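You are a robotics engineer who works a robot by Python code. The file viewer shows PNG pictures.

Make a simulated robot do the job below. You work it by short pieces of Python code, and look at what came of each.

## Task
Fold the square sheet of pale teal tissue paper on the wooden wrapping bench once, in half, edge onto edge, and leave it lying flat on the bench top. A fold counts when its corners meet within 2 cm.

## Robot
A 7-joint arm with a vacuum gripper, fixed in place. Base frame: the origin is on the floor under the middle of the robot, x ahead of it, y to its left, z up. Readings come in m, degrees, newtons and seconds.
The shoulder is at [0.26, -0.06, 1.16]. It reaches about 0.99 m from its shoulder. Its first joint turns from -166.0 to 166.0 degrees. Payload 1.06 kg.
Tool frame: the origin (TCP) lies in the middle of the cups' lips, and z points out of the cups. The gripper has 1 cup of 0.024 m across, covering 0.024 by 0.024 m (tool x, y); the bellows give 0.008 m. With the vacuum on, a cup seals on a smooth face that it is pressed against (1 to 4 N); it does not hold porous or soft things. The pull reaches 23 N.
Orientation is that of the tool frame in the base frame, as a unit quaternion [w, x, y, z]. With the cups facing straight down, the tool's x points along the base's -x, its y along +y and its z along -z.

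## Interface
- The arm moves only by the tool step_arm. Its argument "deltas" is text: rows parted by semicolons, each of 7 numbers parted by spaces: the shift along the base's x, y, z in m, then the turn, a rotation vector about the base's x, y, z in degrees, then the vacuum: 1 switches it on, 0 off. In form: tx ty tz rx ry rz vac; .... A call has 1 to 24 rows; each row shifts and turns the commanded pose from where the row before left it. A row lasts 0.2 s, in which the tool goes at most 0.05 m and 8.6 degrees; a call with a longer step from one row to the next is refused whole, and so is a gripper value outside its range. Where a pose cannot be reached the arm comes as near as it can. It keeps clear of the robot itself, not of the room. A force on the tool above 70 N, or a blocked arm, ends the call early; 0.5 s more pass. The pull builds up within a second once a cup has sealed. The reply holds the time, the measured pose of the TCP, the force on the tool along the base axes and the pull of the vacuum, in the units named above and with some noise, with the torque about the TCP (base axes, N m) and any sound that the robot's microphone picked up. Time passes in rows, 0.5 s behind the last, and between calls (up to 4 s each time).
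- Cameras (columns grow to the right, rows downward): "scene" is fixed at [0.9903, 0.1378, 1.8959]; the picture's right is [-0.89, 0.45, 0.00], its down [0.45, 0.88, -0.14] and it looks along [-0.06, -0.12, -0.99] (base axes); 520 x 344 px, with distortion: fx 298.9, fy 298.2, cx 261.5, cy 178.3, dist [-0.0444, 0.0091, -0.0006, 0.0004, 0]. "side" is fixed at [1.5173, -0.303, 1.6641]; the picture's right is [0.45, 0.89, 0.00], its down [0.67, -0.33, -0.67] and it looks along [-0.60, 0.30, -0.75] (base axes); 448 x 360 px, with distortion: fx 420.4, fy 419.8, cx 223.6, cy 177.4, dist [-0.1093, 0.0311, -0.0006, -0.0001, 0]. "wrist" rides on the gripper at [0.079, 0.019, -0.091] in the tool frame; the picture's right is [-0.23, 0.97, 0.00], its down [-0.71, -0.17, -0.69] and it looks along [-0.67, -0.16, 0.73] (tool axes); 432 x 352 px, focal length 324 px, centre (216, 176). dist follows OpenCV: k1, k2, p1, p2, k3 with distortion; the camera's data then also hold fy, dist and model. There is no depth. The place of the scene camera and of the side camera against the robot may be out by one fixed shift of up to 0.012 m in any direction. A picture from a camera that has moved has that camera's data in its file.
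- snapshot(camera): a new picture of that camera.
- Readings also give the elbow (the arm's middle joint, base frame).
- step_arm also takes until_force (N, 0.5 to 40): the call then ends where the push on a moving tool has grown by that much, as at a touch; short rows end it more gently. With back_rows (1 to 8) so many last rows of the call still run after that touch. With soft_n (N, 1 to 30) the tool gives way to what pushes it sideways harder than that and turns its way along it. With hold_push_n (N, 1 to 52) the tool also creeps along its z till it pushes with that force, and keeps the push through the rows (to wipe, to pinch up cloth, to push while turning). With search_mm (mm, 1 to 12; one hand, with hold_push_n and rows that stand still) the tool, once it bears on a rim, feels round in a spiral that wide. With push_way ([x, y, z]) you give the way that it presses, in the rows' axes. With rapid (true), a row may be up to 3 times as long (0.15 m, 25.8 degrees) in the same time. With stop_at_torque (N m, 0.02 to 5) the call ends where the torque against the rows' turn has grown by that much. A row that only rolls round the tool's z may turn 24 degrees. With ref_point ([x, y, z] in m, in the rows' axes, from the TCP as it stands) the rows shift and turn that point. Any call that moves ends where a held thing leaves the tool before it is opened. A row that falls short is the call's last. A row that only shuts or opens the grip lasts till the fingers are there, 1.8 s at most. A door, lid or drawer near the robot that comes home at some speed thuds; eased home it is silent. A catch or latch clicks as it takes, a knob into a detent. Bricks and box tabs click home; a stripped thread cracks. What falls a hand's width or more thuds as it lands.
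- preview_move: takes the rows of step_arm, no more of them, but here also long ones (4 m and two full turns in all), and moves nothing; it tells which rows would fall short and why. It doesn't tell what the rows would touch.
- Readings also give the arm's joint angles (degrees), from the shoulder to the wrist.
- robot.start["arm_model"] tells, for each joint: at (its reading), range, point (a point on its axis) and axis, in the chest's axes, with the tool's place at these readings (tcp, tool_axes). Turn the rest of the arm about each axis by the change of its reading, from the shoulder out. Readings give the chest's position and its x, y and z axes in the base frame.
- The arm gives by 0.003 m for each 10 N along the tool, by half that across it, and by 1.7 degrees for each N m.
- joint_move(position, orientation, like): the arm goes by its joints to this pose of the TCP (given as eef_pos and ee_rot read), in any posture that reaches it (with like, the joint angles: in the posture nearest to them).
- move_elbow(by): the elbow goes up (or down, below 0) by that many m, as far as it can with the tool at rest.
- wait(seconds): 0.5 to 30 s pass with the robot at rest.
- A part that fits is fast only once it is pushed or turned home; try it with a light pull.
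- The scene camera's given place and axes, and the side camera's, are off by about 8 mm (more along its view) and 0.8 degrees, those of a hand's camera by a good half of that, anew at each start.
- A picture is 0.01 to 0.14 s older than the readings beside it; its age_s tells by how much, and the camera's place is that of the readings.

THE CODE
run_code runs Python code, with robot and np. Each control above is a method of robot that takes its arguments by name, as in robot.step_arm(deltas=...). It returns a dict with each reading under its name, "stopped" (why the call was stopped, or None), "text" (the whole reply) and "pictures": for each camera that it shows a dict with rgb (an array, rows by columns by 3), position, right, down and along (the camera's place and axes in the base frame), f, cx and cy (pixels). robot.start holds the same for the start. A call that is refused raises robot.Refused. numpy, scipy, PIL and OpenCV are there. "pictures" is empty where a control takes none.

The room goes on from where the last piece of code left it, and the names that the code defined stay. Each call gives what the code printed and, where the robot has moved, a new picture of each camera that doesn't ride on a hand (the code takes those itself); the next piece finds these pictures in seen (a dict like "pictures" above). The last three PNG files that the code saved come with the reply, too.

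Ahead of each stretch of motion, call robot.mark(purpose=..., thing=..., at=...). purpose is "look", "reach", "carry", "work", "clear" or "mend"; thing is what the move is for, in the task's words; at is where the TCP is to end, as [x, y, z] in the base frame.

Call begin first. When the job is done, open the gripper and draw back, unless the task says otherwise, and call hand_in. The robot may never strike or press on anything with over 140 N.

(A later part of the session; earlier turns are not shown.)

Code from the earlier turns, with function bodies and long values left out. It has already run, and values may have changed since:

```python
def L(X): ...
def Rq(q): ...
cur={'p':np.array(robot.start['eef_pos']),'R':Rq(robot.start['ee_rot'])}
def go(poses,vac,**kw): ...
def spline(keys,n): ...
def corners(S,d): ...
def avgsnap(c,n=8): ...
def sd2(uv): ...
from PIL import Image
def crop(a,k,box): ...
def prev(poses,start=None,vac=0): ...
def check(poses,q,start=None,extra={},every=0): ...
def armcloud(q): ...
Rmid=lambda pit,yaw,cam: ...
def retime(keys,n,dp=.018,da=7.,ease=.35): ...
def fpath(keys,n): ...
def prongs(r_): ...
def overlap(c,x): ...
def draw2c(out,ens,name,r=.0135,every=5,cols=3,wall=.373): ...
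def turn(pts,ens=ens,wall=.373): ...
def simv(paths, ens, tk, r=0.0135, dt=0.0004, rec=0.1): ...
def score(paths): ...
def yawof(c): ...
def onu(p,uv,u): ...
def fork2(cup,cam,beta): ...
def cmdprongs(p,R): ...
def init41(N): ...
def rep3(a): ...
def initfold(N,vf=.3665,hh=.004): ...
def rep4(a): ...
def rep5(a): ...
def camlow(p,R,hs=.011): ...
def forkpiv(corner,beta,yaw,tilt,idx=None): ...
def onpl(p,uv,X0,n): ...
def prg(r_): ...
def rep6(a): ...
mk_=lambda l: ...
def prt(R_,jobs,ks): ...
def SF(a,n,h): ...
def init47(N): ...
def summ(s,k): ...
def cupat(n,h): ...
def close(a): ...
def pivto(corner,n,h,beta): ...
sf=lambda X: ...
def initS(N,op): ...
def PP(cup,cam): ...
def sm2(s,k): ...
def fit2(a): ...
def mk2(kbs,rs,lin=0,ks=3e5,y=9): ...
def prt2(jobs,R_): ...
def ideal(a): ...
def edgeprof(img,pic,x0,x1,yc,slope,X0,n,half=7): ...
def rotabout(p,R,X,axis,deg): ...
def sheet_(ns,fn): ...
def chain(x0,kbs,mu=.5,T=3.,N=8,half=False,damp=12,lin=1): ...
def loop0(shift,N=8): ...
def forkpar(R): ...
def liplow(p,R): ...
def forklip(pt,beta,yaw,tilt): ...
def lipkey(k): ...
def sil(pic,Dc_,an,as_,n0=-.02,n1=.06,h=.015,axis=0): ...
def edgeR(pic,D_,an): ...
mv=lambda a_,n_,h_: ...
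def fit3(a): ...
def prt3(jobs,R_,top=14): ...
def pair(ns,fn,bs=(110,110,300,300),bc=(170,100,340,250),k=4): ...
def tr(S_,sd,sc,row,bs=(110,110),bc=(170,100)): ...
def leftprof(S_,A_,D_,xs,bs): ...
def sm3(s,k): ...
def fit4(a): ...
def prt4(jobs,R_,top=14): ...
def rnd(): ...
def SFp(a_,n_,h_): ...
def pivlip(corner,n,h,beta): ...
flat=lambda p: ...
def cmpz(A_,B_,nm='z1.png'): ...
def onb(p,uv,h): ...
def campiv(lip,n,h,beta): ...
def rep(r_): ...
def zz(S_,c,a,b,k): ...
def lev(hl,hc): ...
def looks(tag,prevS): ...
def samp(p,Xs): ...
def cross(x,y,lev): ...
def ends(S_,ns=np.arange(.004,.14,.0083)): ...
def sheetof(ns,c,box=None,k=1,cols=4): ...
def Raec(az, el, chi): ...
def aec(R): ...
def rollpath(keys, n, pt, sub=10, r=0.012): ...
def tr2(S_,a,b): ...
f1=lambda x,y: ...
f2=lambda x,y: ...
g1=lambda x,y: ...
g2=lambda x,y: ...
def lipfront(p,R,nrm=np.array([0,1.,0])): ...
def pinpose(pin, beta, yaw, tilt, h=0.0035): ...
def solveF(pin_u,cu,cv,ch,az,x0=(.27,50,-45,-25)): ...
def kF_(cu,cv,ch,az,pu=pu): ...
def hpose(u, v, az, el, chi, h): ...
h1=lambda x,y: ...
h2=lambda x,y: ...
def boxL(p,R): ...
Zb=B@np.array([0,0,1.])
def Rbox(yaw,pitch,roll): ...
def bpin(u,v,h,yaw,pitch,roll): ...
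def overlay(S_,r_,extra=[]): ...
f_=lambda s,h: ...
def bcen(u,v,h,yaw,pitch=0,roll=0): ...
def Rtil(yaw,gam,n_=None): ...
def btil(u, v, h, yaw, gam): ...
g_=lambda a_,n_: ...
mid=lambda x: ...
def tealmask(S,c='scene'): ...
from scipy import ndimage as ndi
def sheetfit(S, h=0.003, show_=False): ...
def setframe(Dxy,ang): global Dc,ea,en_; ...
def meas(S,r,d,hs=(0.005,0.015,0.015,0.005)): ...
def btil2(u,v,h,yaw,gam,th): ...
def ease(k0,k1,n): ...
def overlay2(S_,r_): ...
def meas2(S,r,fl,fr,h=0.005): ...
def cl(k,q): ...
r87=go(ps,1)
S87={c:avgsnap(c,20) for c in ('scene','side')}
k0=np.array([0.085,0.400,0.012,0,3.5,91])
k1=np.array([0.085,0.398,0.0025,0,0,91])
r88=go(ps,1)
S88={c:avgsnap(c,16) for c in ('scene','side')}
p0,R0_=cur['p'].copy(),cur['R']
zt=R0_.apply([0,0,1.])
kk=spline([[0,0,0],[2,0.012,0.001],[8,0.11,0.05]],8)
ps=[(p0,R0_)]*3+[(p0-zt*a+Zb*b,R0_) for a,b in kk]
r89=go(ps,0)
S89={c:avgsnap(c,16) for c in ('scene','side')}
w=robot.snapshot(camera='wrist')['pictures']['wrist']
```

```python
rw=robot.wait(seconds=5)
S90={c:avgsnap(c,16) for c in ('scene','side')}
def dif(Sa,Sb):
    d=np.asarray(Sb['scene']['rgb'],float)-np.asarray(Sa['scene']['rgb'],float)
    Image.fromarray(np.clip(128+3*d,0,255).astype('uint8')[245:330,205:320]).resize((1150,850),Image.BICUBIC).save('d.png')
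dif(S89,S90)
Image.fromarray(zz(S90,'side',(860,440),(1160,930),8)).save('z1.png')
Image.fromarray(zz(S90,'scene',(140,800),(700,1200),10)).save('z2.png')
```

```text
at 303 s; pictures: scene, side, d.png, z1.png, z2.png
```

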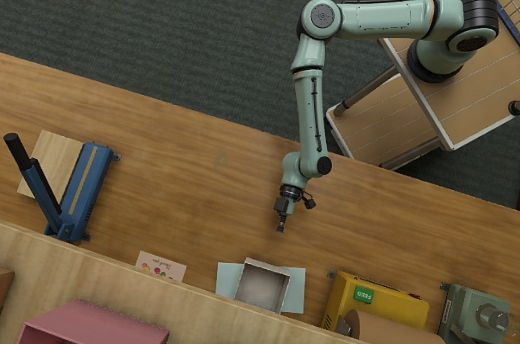

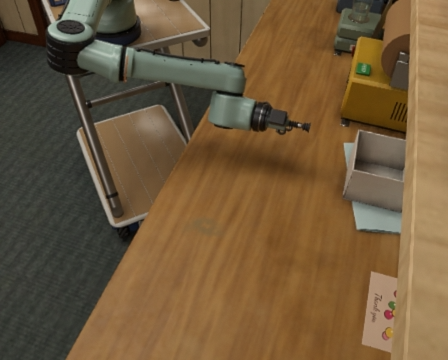

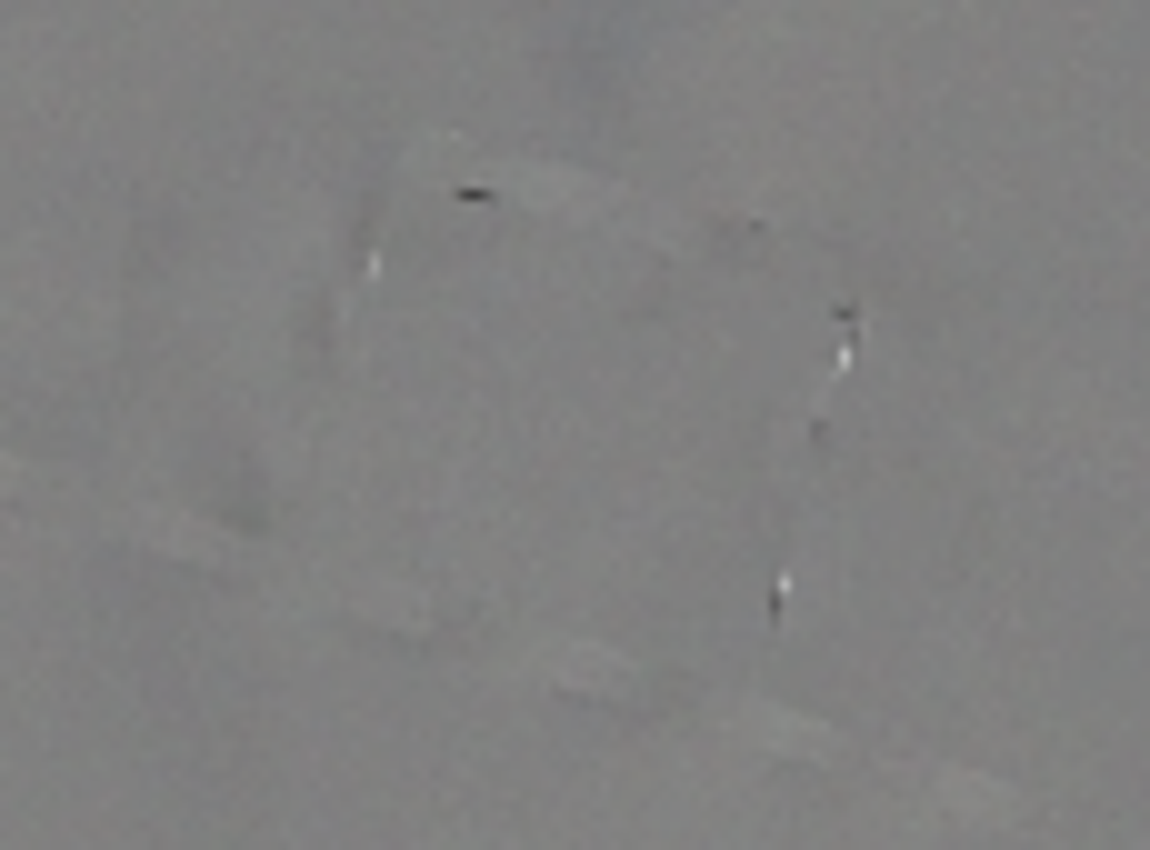

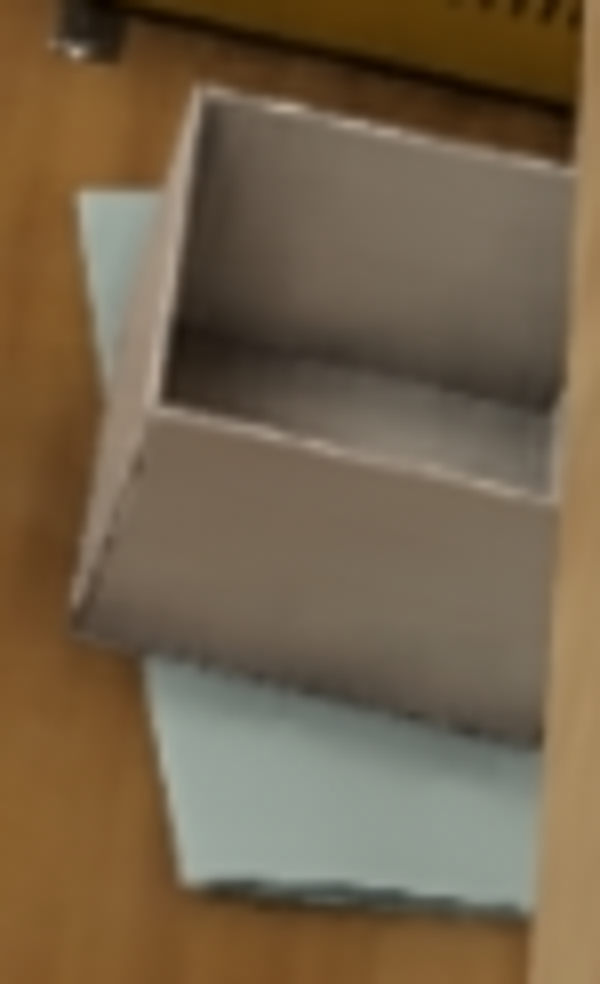

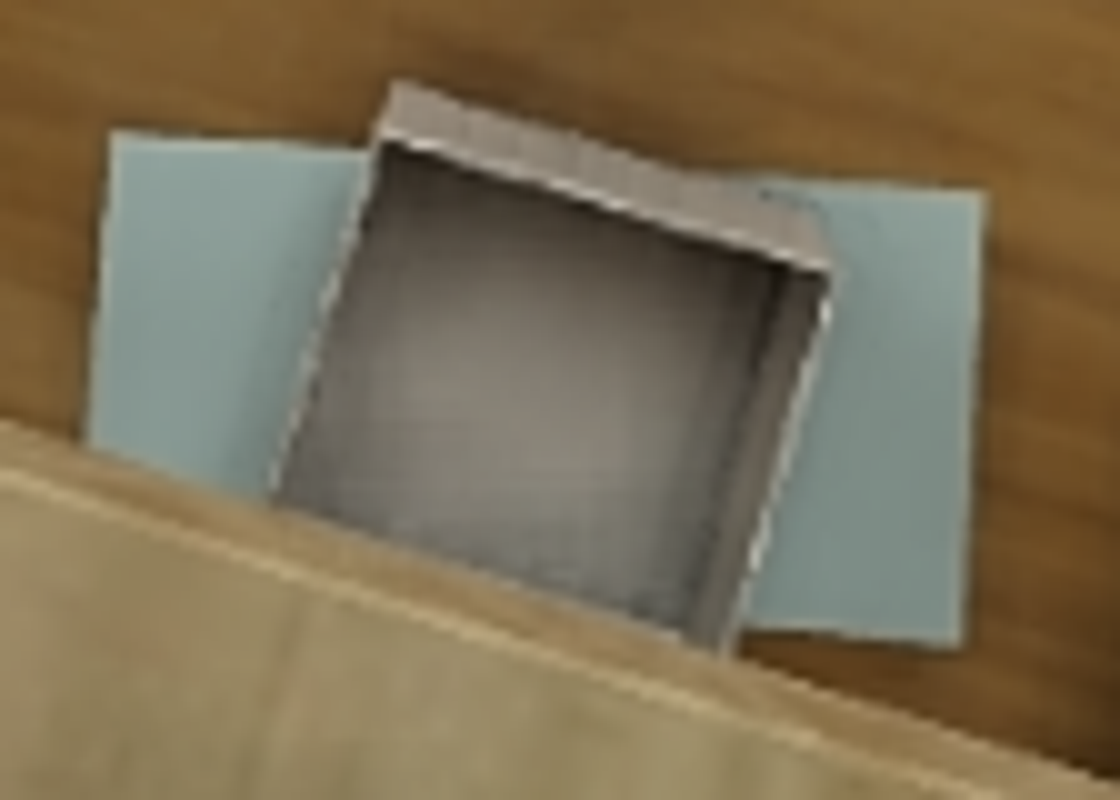

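```python
rw=robot.wait(seconds=15)
S91={c:avgsnap(c,16) for c in ('scene','side')}
d=np.abs(np.asarray(S91['scene']['rgb'],float)-np.asarray(S89['scene']['rgb'],float)).mean(2)[245:330,205:320];print('px changed >15:',int((d>15).sum()))
st=robot.start['pictures']
def big(a,bx,k): return np.array(crop(np.asarray(a,float),k,bx))
bx=(200,235,330,335)
Image.fromarray(np.vstack([big(st['scene']['rgb'],bx,8),big(S91['scene']['rgb'],bx,8)])).save('cmp_scene.png')
bx=(320,110,430,250)
Image.fromarray(np.hstack([big(st['side']['rgb'],bx,7),big(S91['side']['rgb'],bx,7)])).save('cmp_side.png')
rows=[]
for c in ('scene','side'):
    a=np.asarray(st[c]['rgb'],float);b=np.asarray(S91[c]['rgb'],float)
    dd=np.clip(128+2*(ndi.gaussian_filter(b,(0.7,0.7,0))-ndi.gaussian_filter(a,(0.7,0.7,0))),0,255).astype('uint8')
    pad=np.full((360,dd.shape[1],3),128,'uint8');pad[:dd.shape[0]]=dd;rows.append(pad)
Image.fromarray(np.hstack(rows)).resize((968*2,720)).save('cmp_diff.png')
```

```text
px changed >15: 4
at 318 s; pictures: scene, side, cmp_scene.png, cmp_side.png, cmp_diff.png
```

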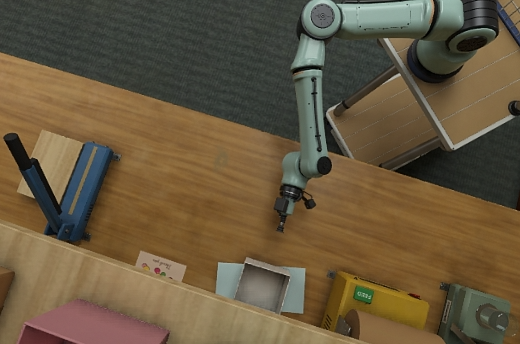

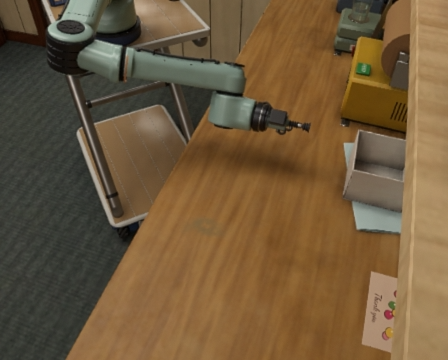

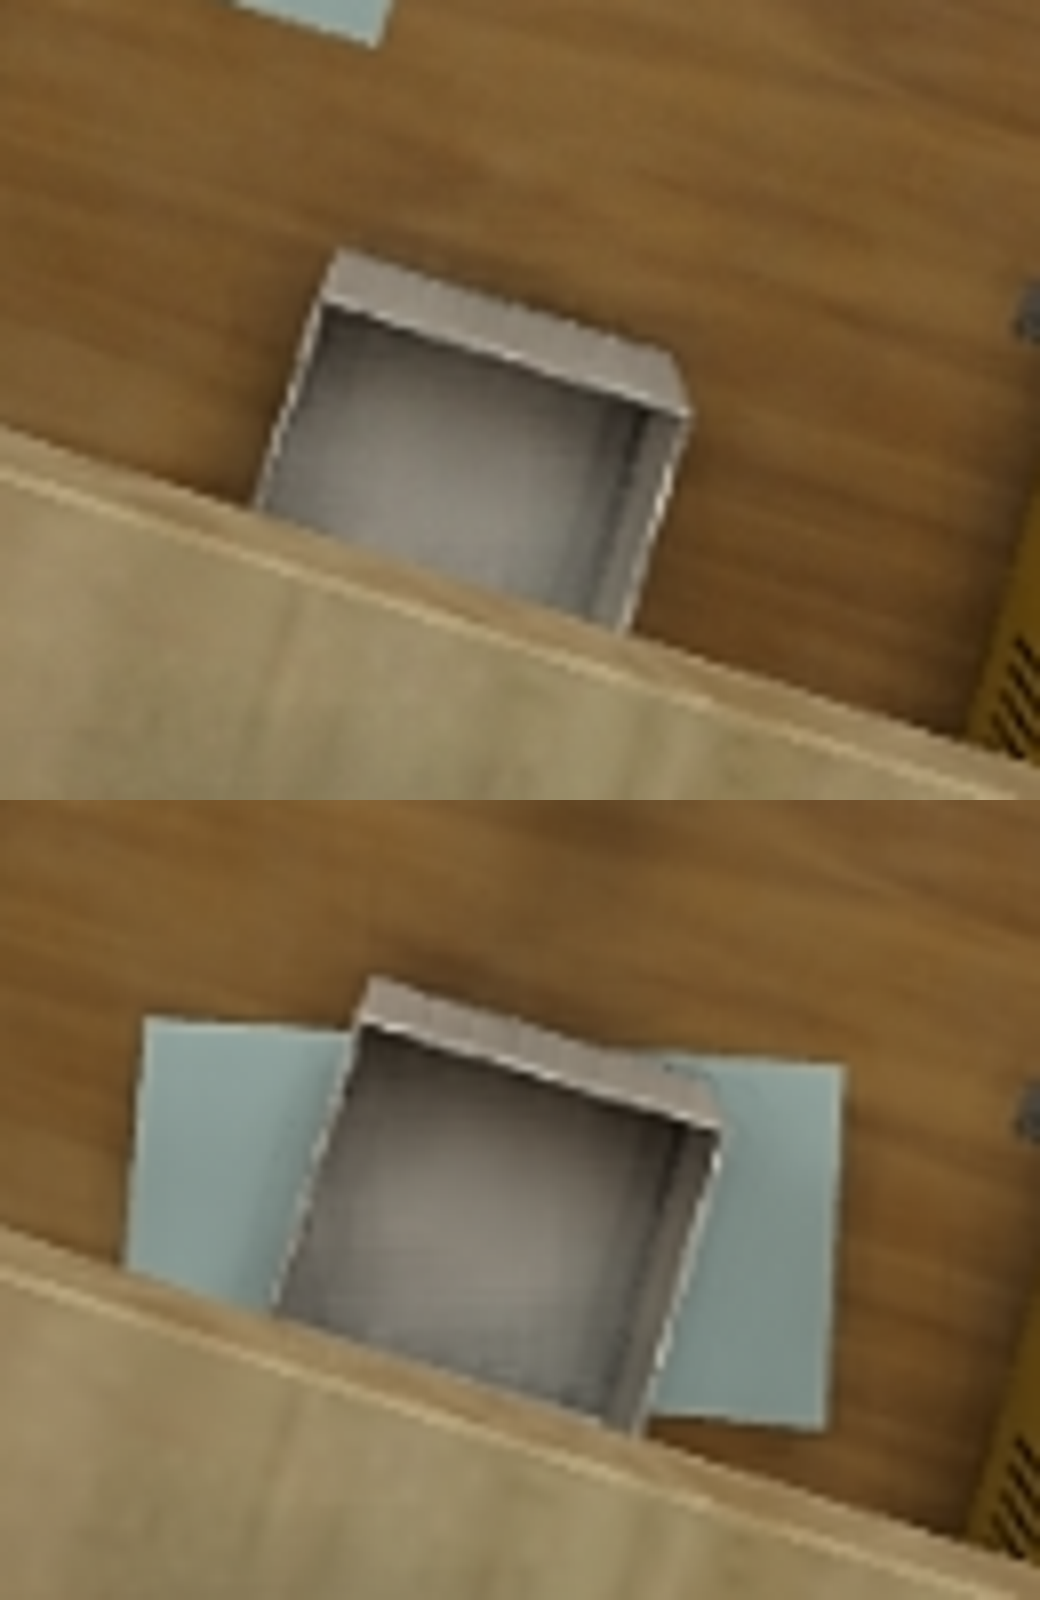

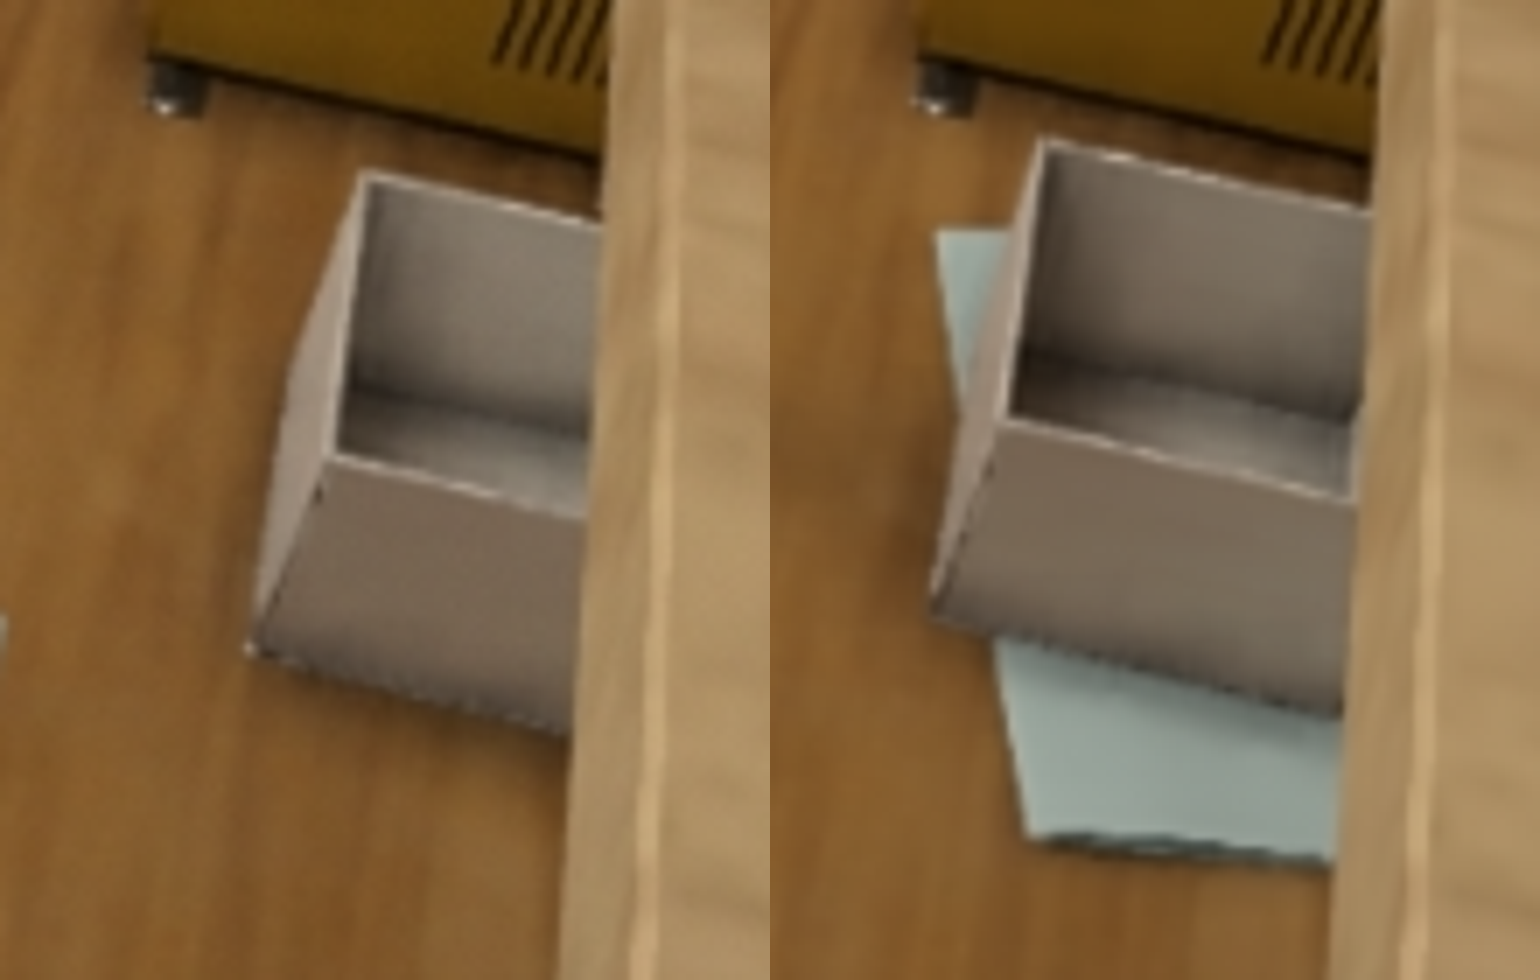

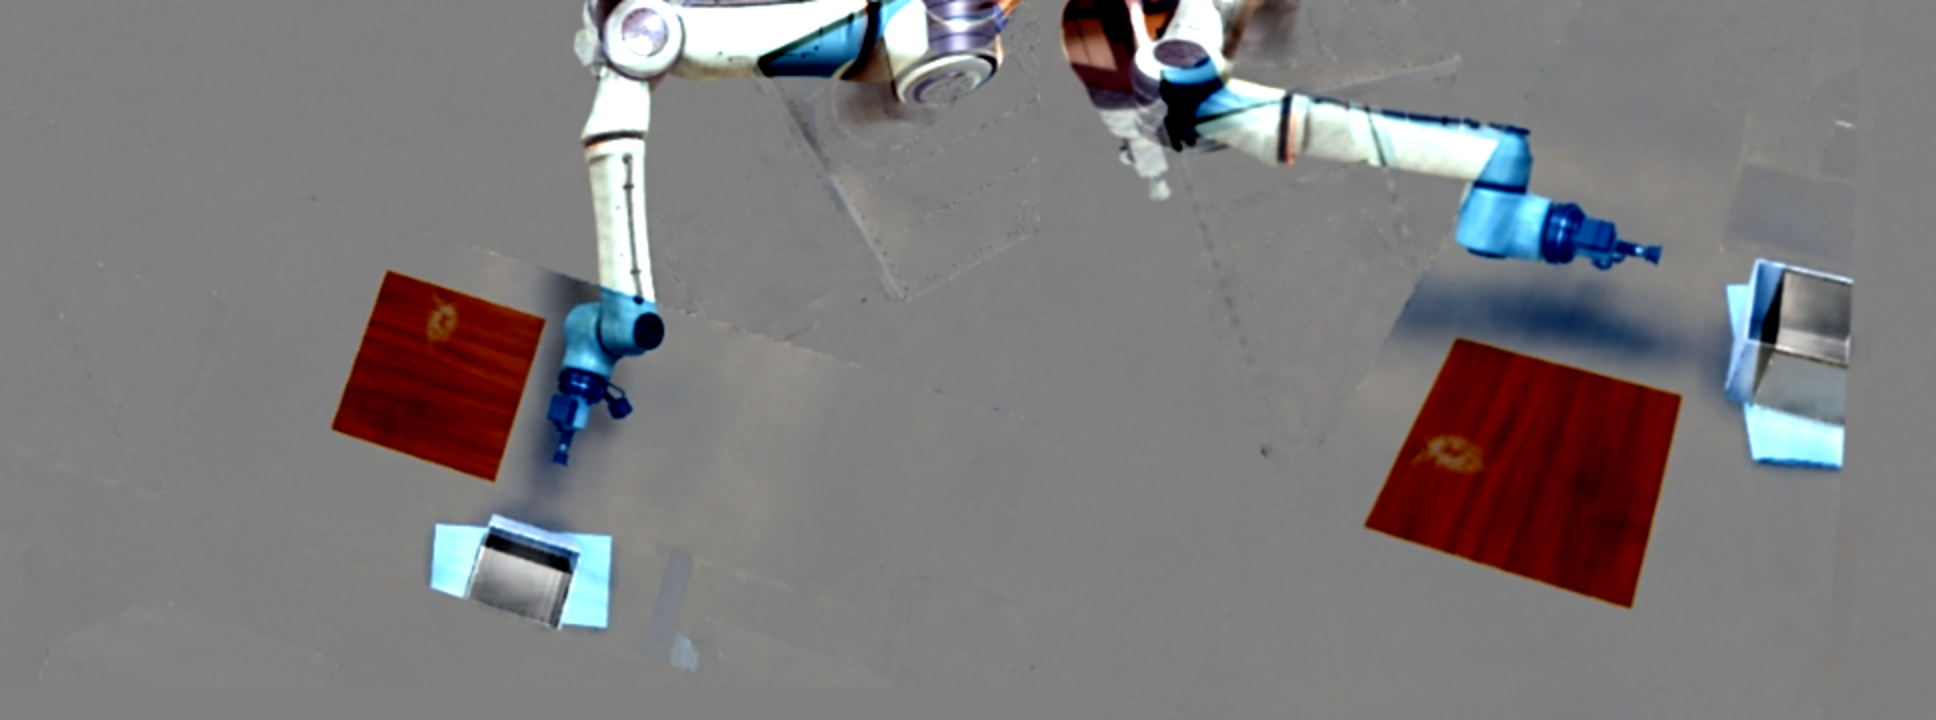

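```python
p=S91['scene'];f=lambda x,y:np.array([200+x/8-.5,235+y/8-.5])
a0,b0=onb(p,f(322,298),0.098),onb(p,f(692,411),0.098)
a1,b1=onb(p,f(356,220),0.100),onb(p,f(725,329),0.100)
ang=lambda a,b:np.degrees(np.arctan2(*(b-a)[[1,0]]))
print('box offset',((a1+b1-a0-b0)/2).round(4),'turn %.1f'%(ang(a1,b1)-ang(a0,b0)))
fl,fr,Bc_=[onb(p,f(*x),0.003) for x in ((146,217),(846,266),(826,630))]
print('fold length %.3f, folded width %.3f'%(np.linalg.norm(fr-fl),np.linalg.norm(Bc_-fr)))
meas2(S91,None,(140+111/2,800+130/2),(140+986/2,800+193/2),h=0.003)
g=lambda x,y:np.array([320+(x-770)/7-.5,110+y/7-.5])
for x,y in ((1140,835),(1140,858),(1325,851),(1325,867)): print((x,y),[sf(onb(S91['side'],g(x,y),h)).tolist() for h in (0,0.01)])
```

```text
box offset [ 0.0029 -0.0309  0.002 ] turn -0.5
fold length 0.281, folded width 0.141
fl [-0.0633  0.3743  0.003 ] fr [0.2098 0.3084 0.003 ] angle -13.6 mid [0.0733 0.3414 0.003 ] len 0.2809
(1140, 835) [[0.003, 0.0354, 0.0], [-0.0042, 0.0315, 0.01]]
(1140, 858) [[-0.0059, 0.0341, 0.0], [-0.0131, 0.0303, 0.01]]
(1325, 851) [[0.0018, 0.0951, 0.0], [-0.0055, 0.0905, 0.01]]
(1325, 867) [[-0.0044, 0.094, 0.0], [-0.0116, 0.0894, 0.01]]
at 318 s; pictures: none, as the robot has not moved
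```

Request:
hand_in()

```text
Handed in.
```

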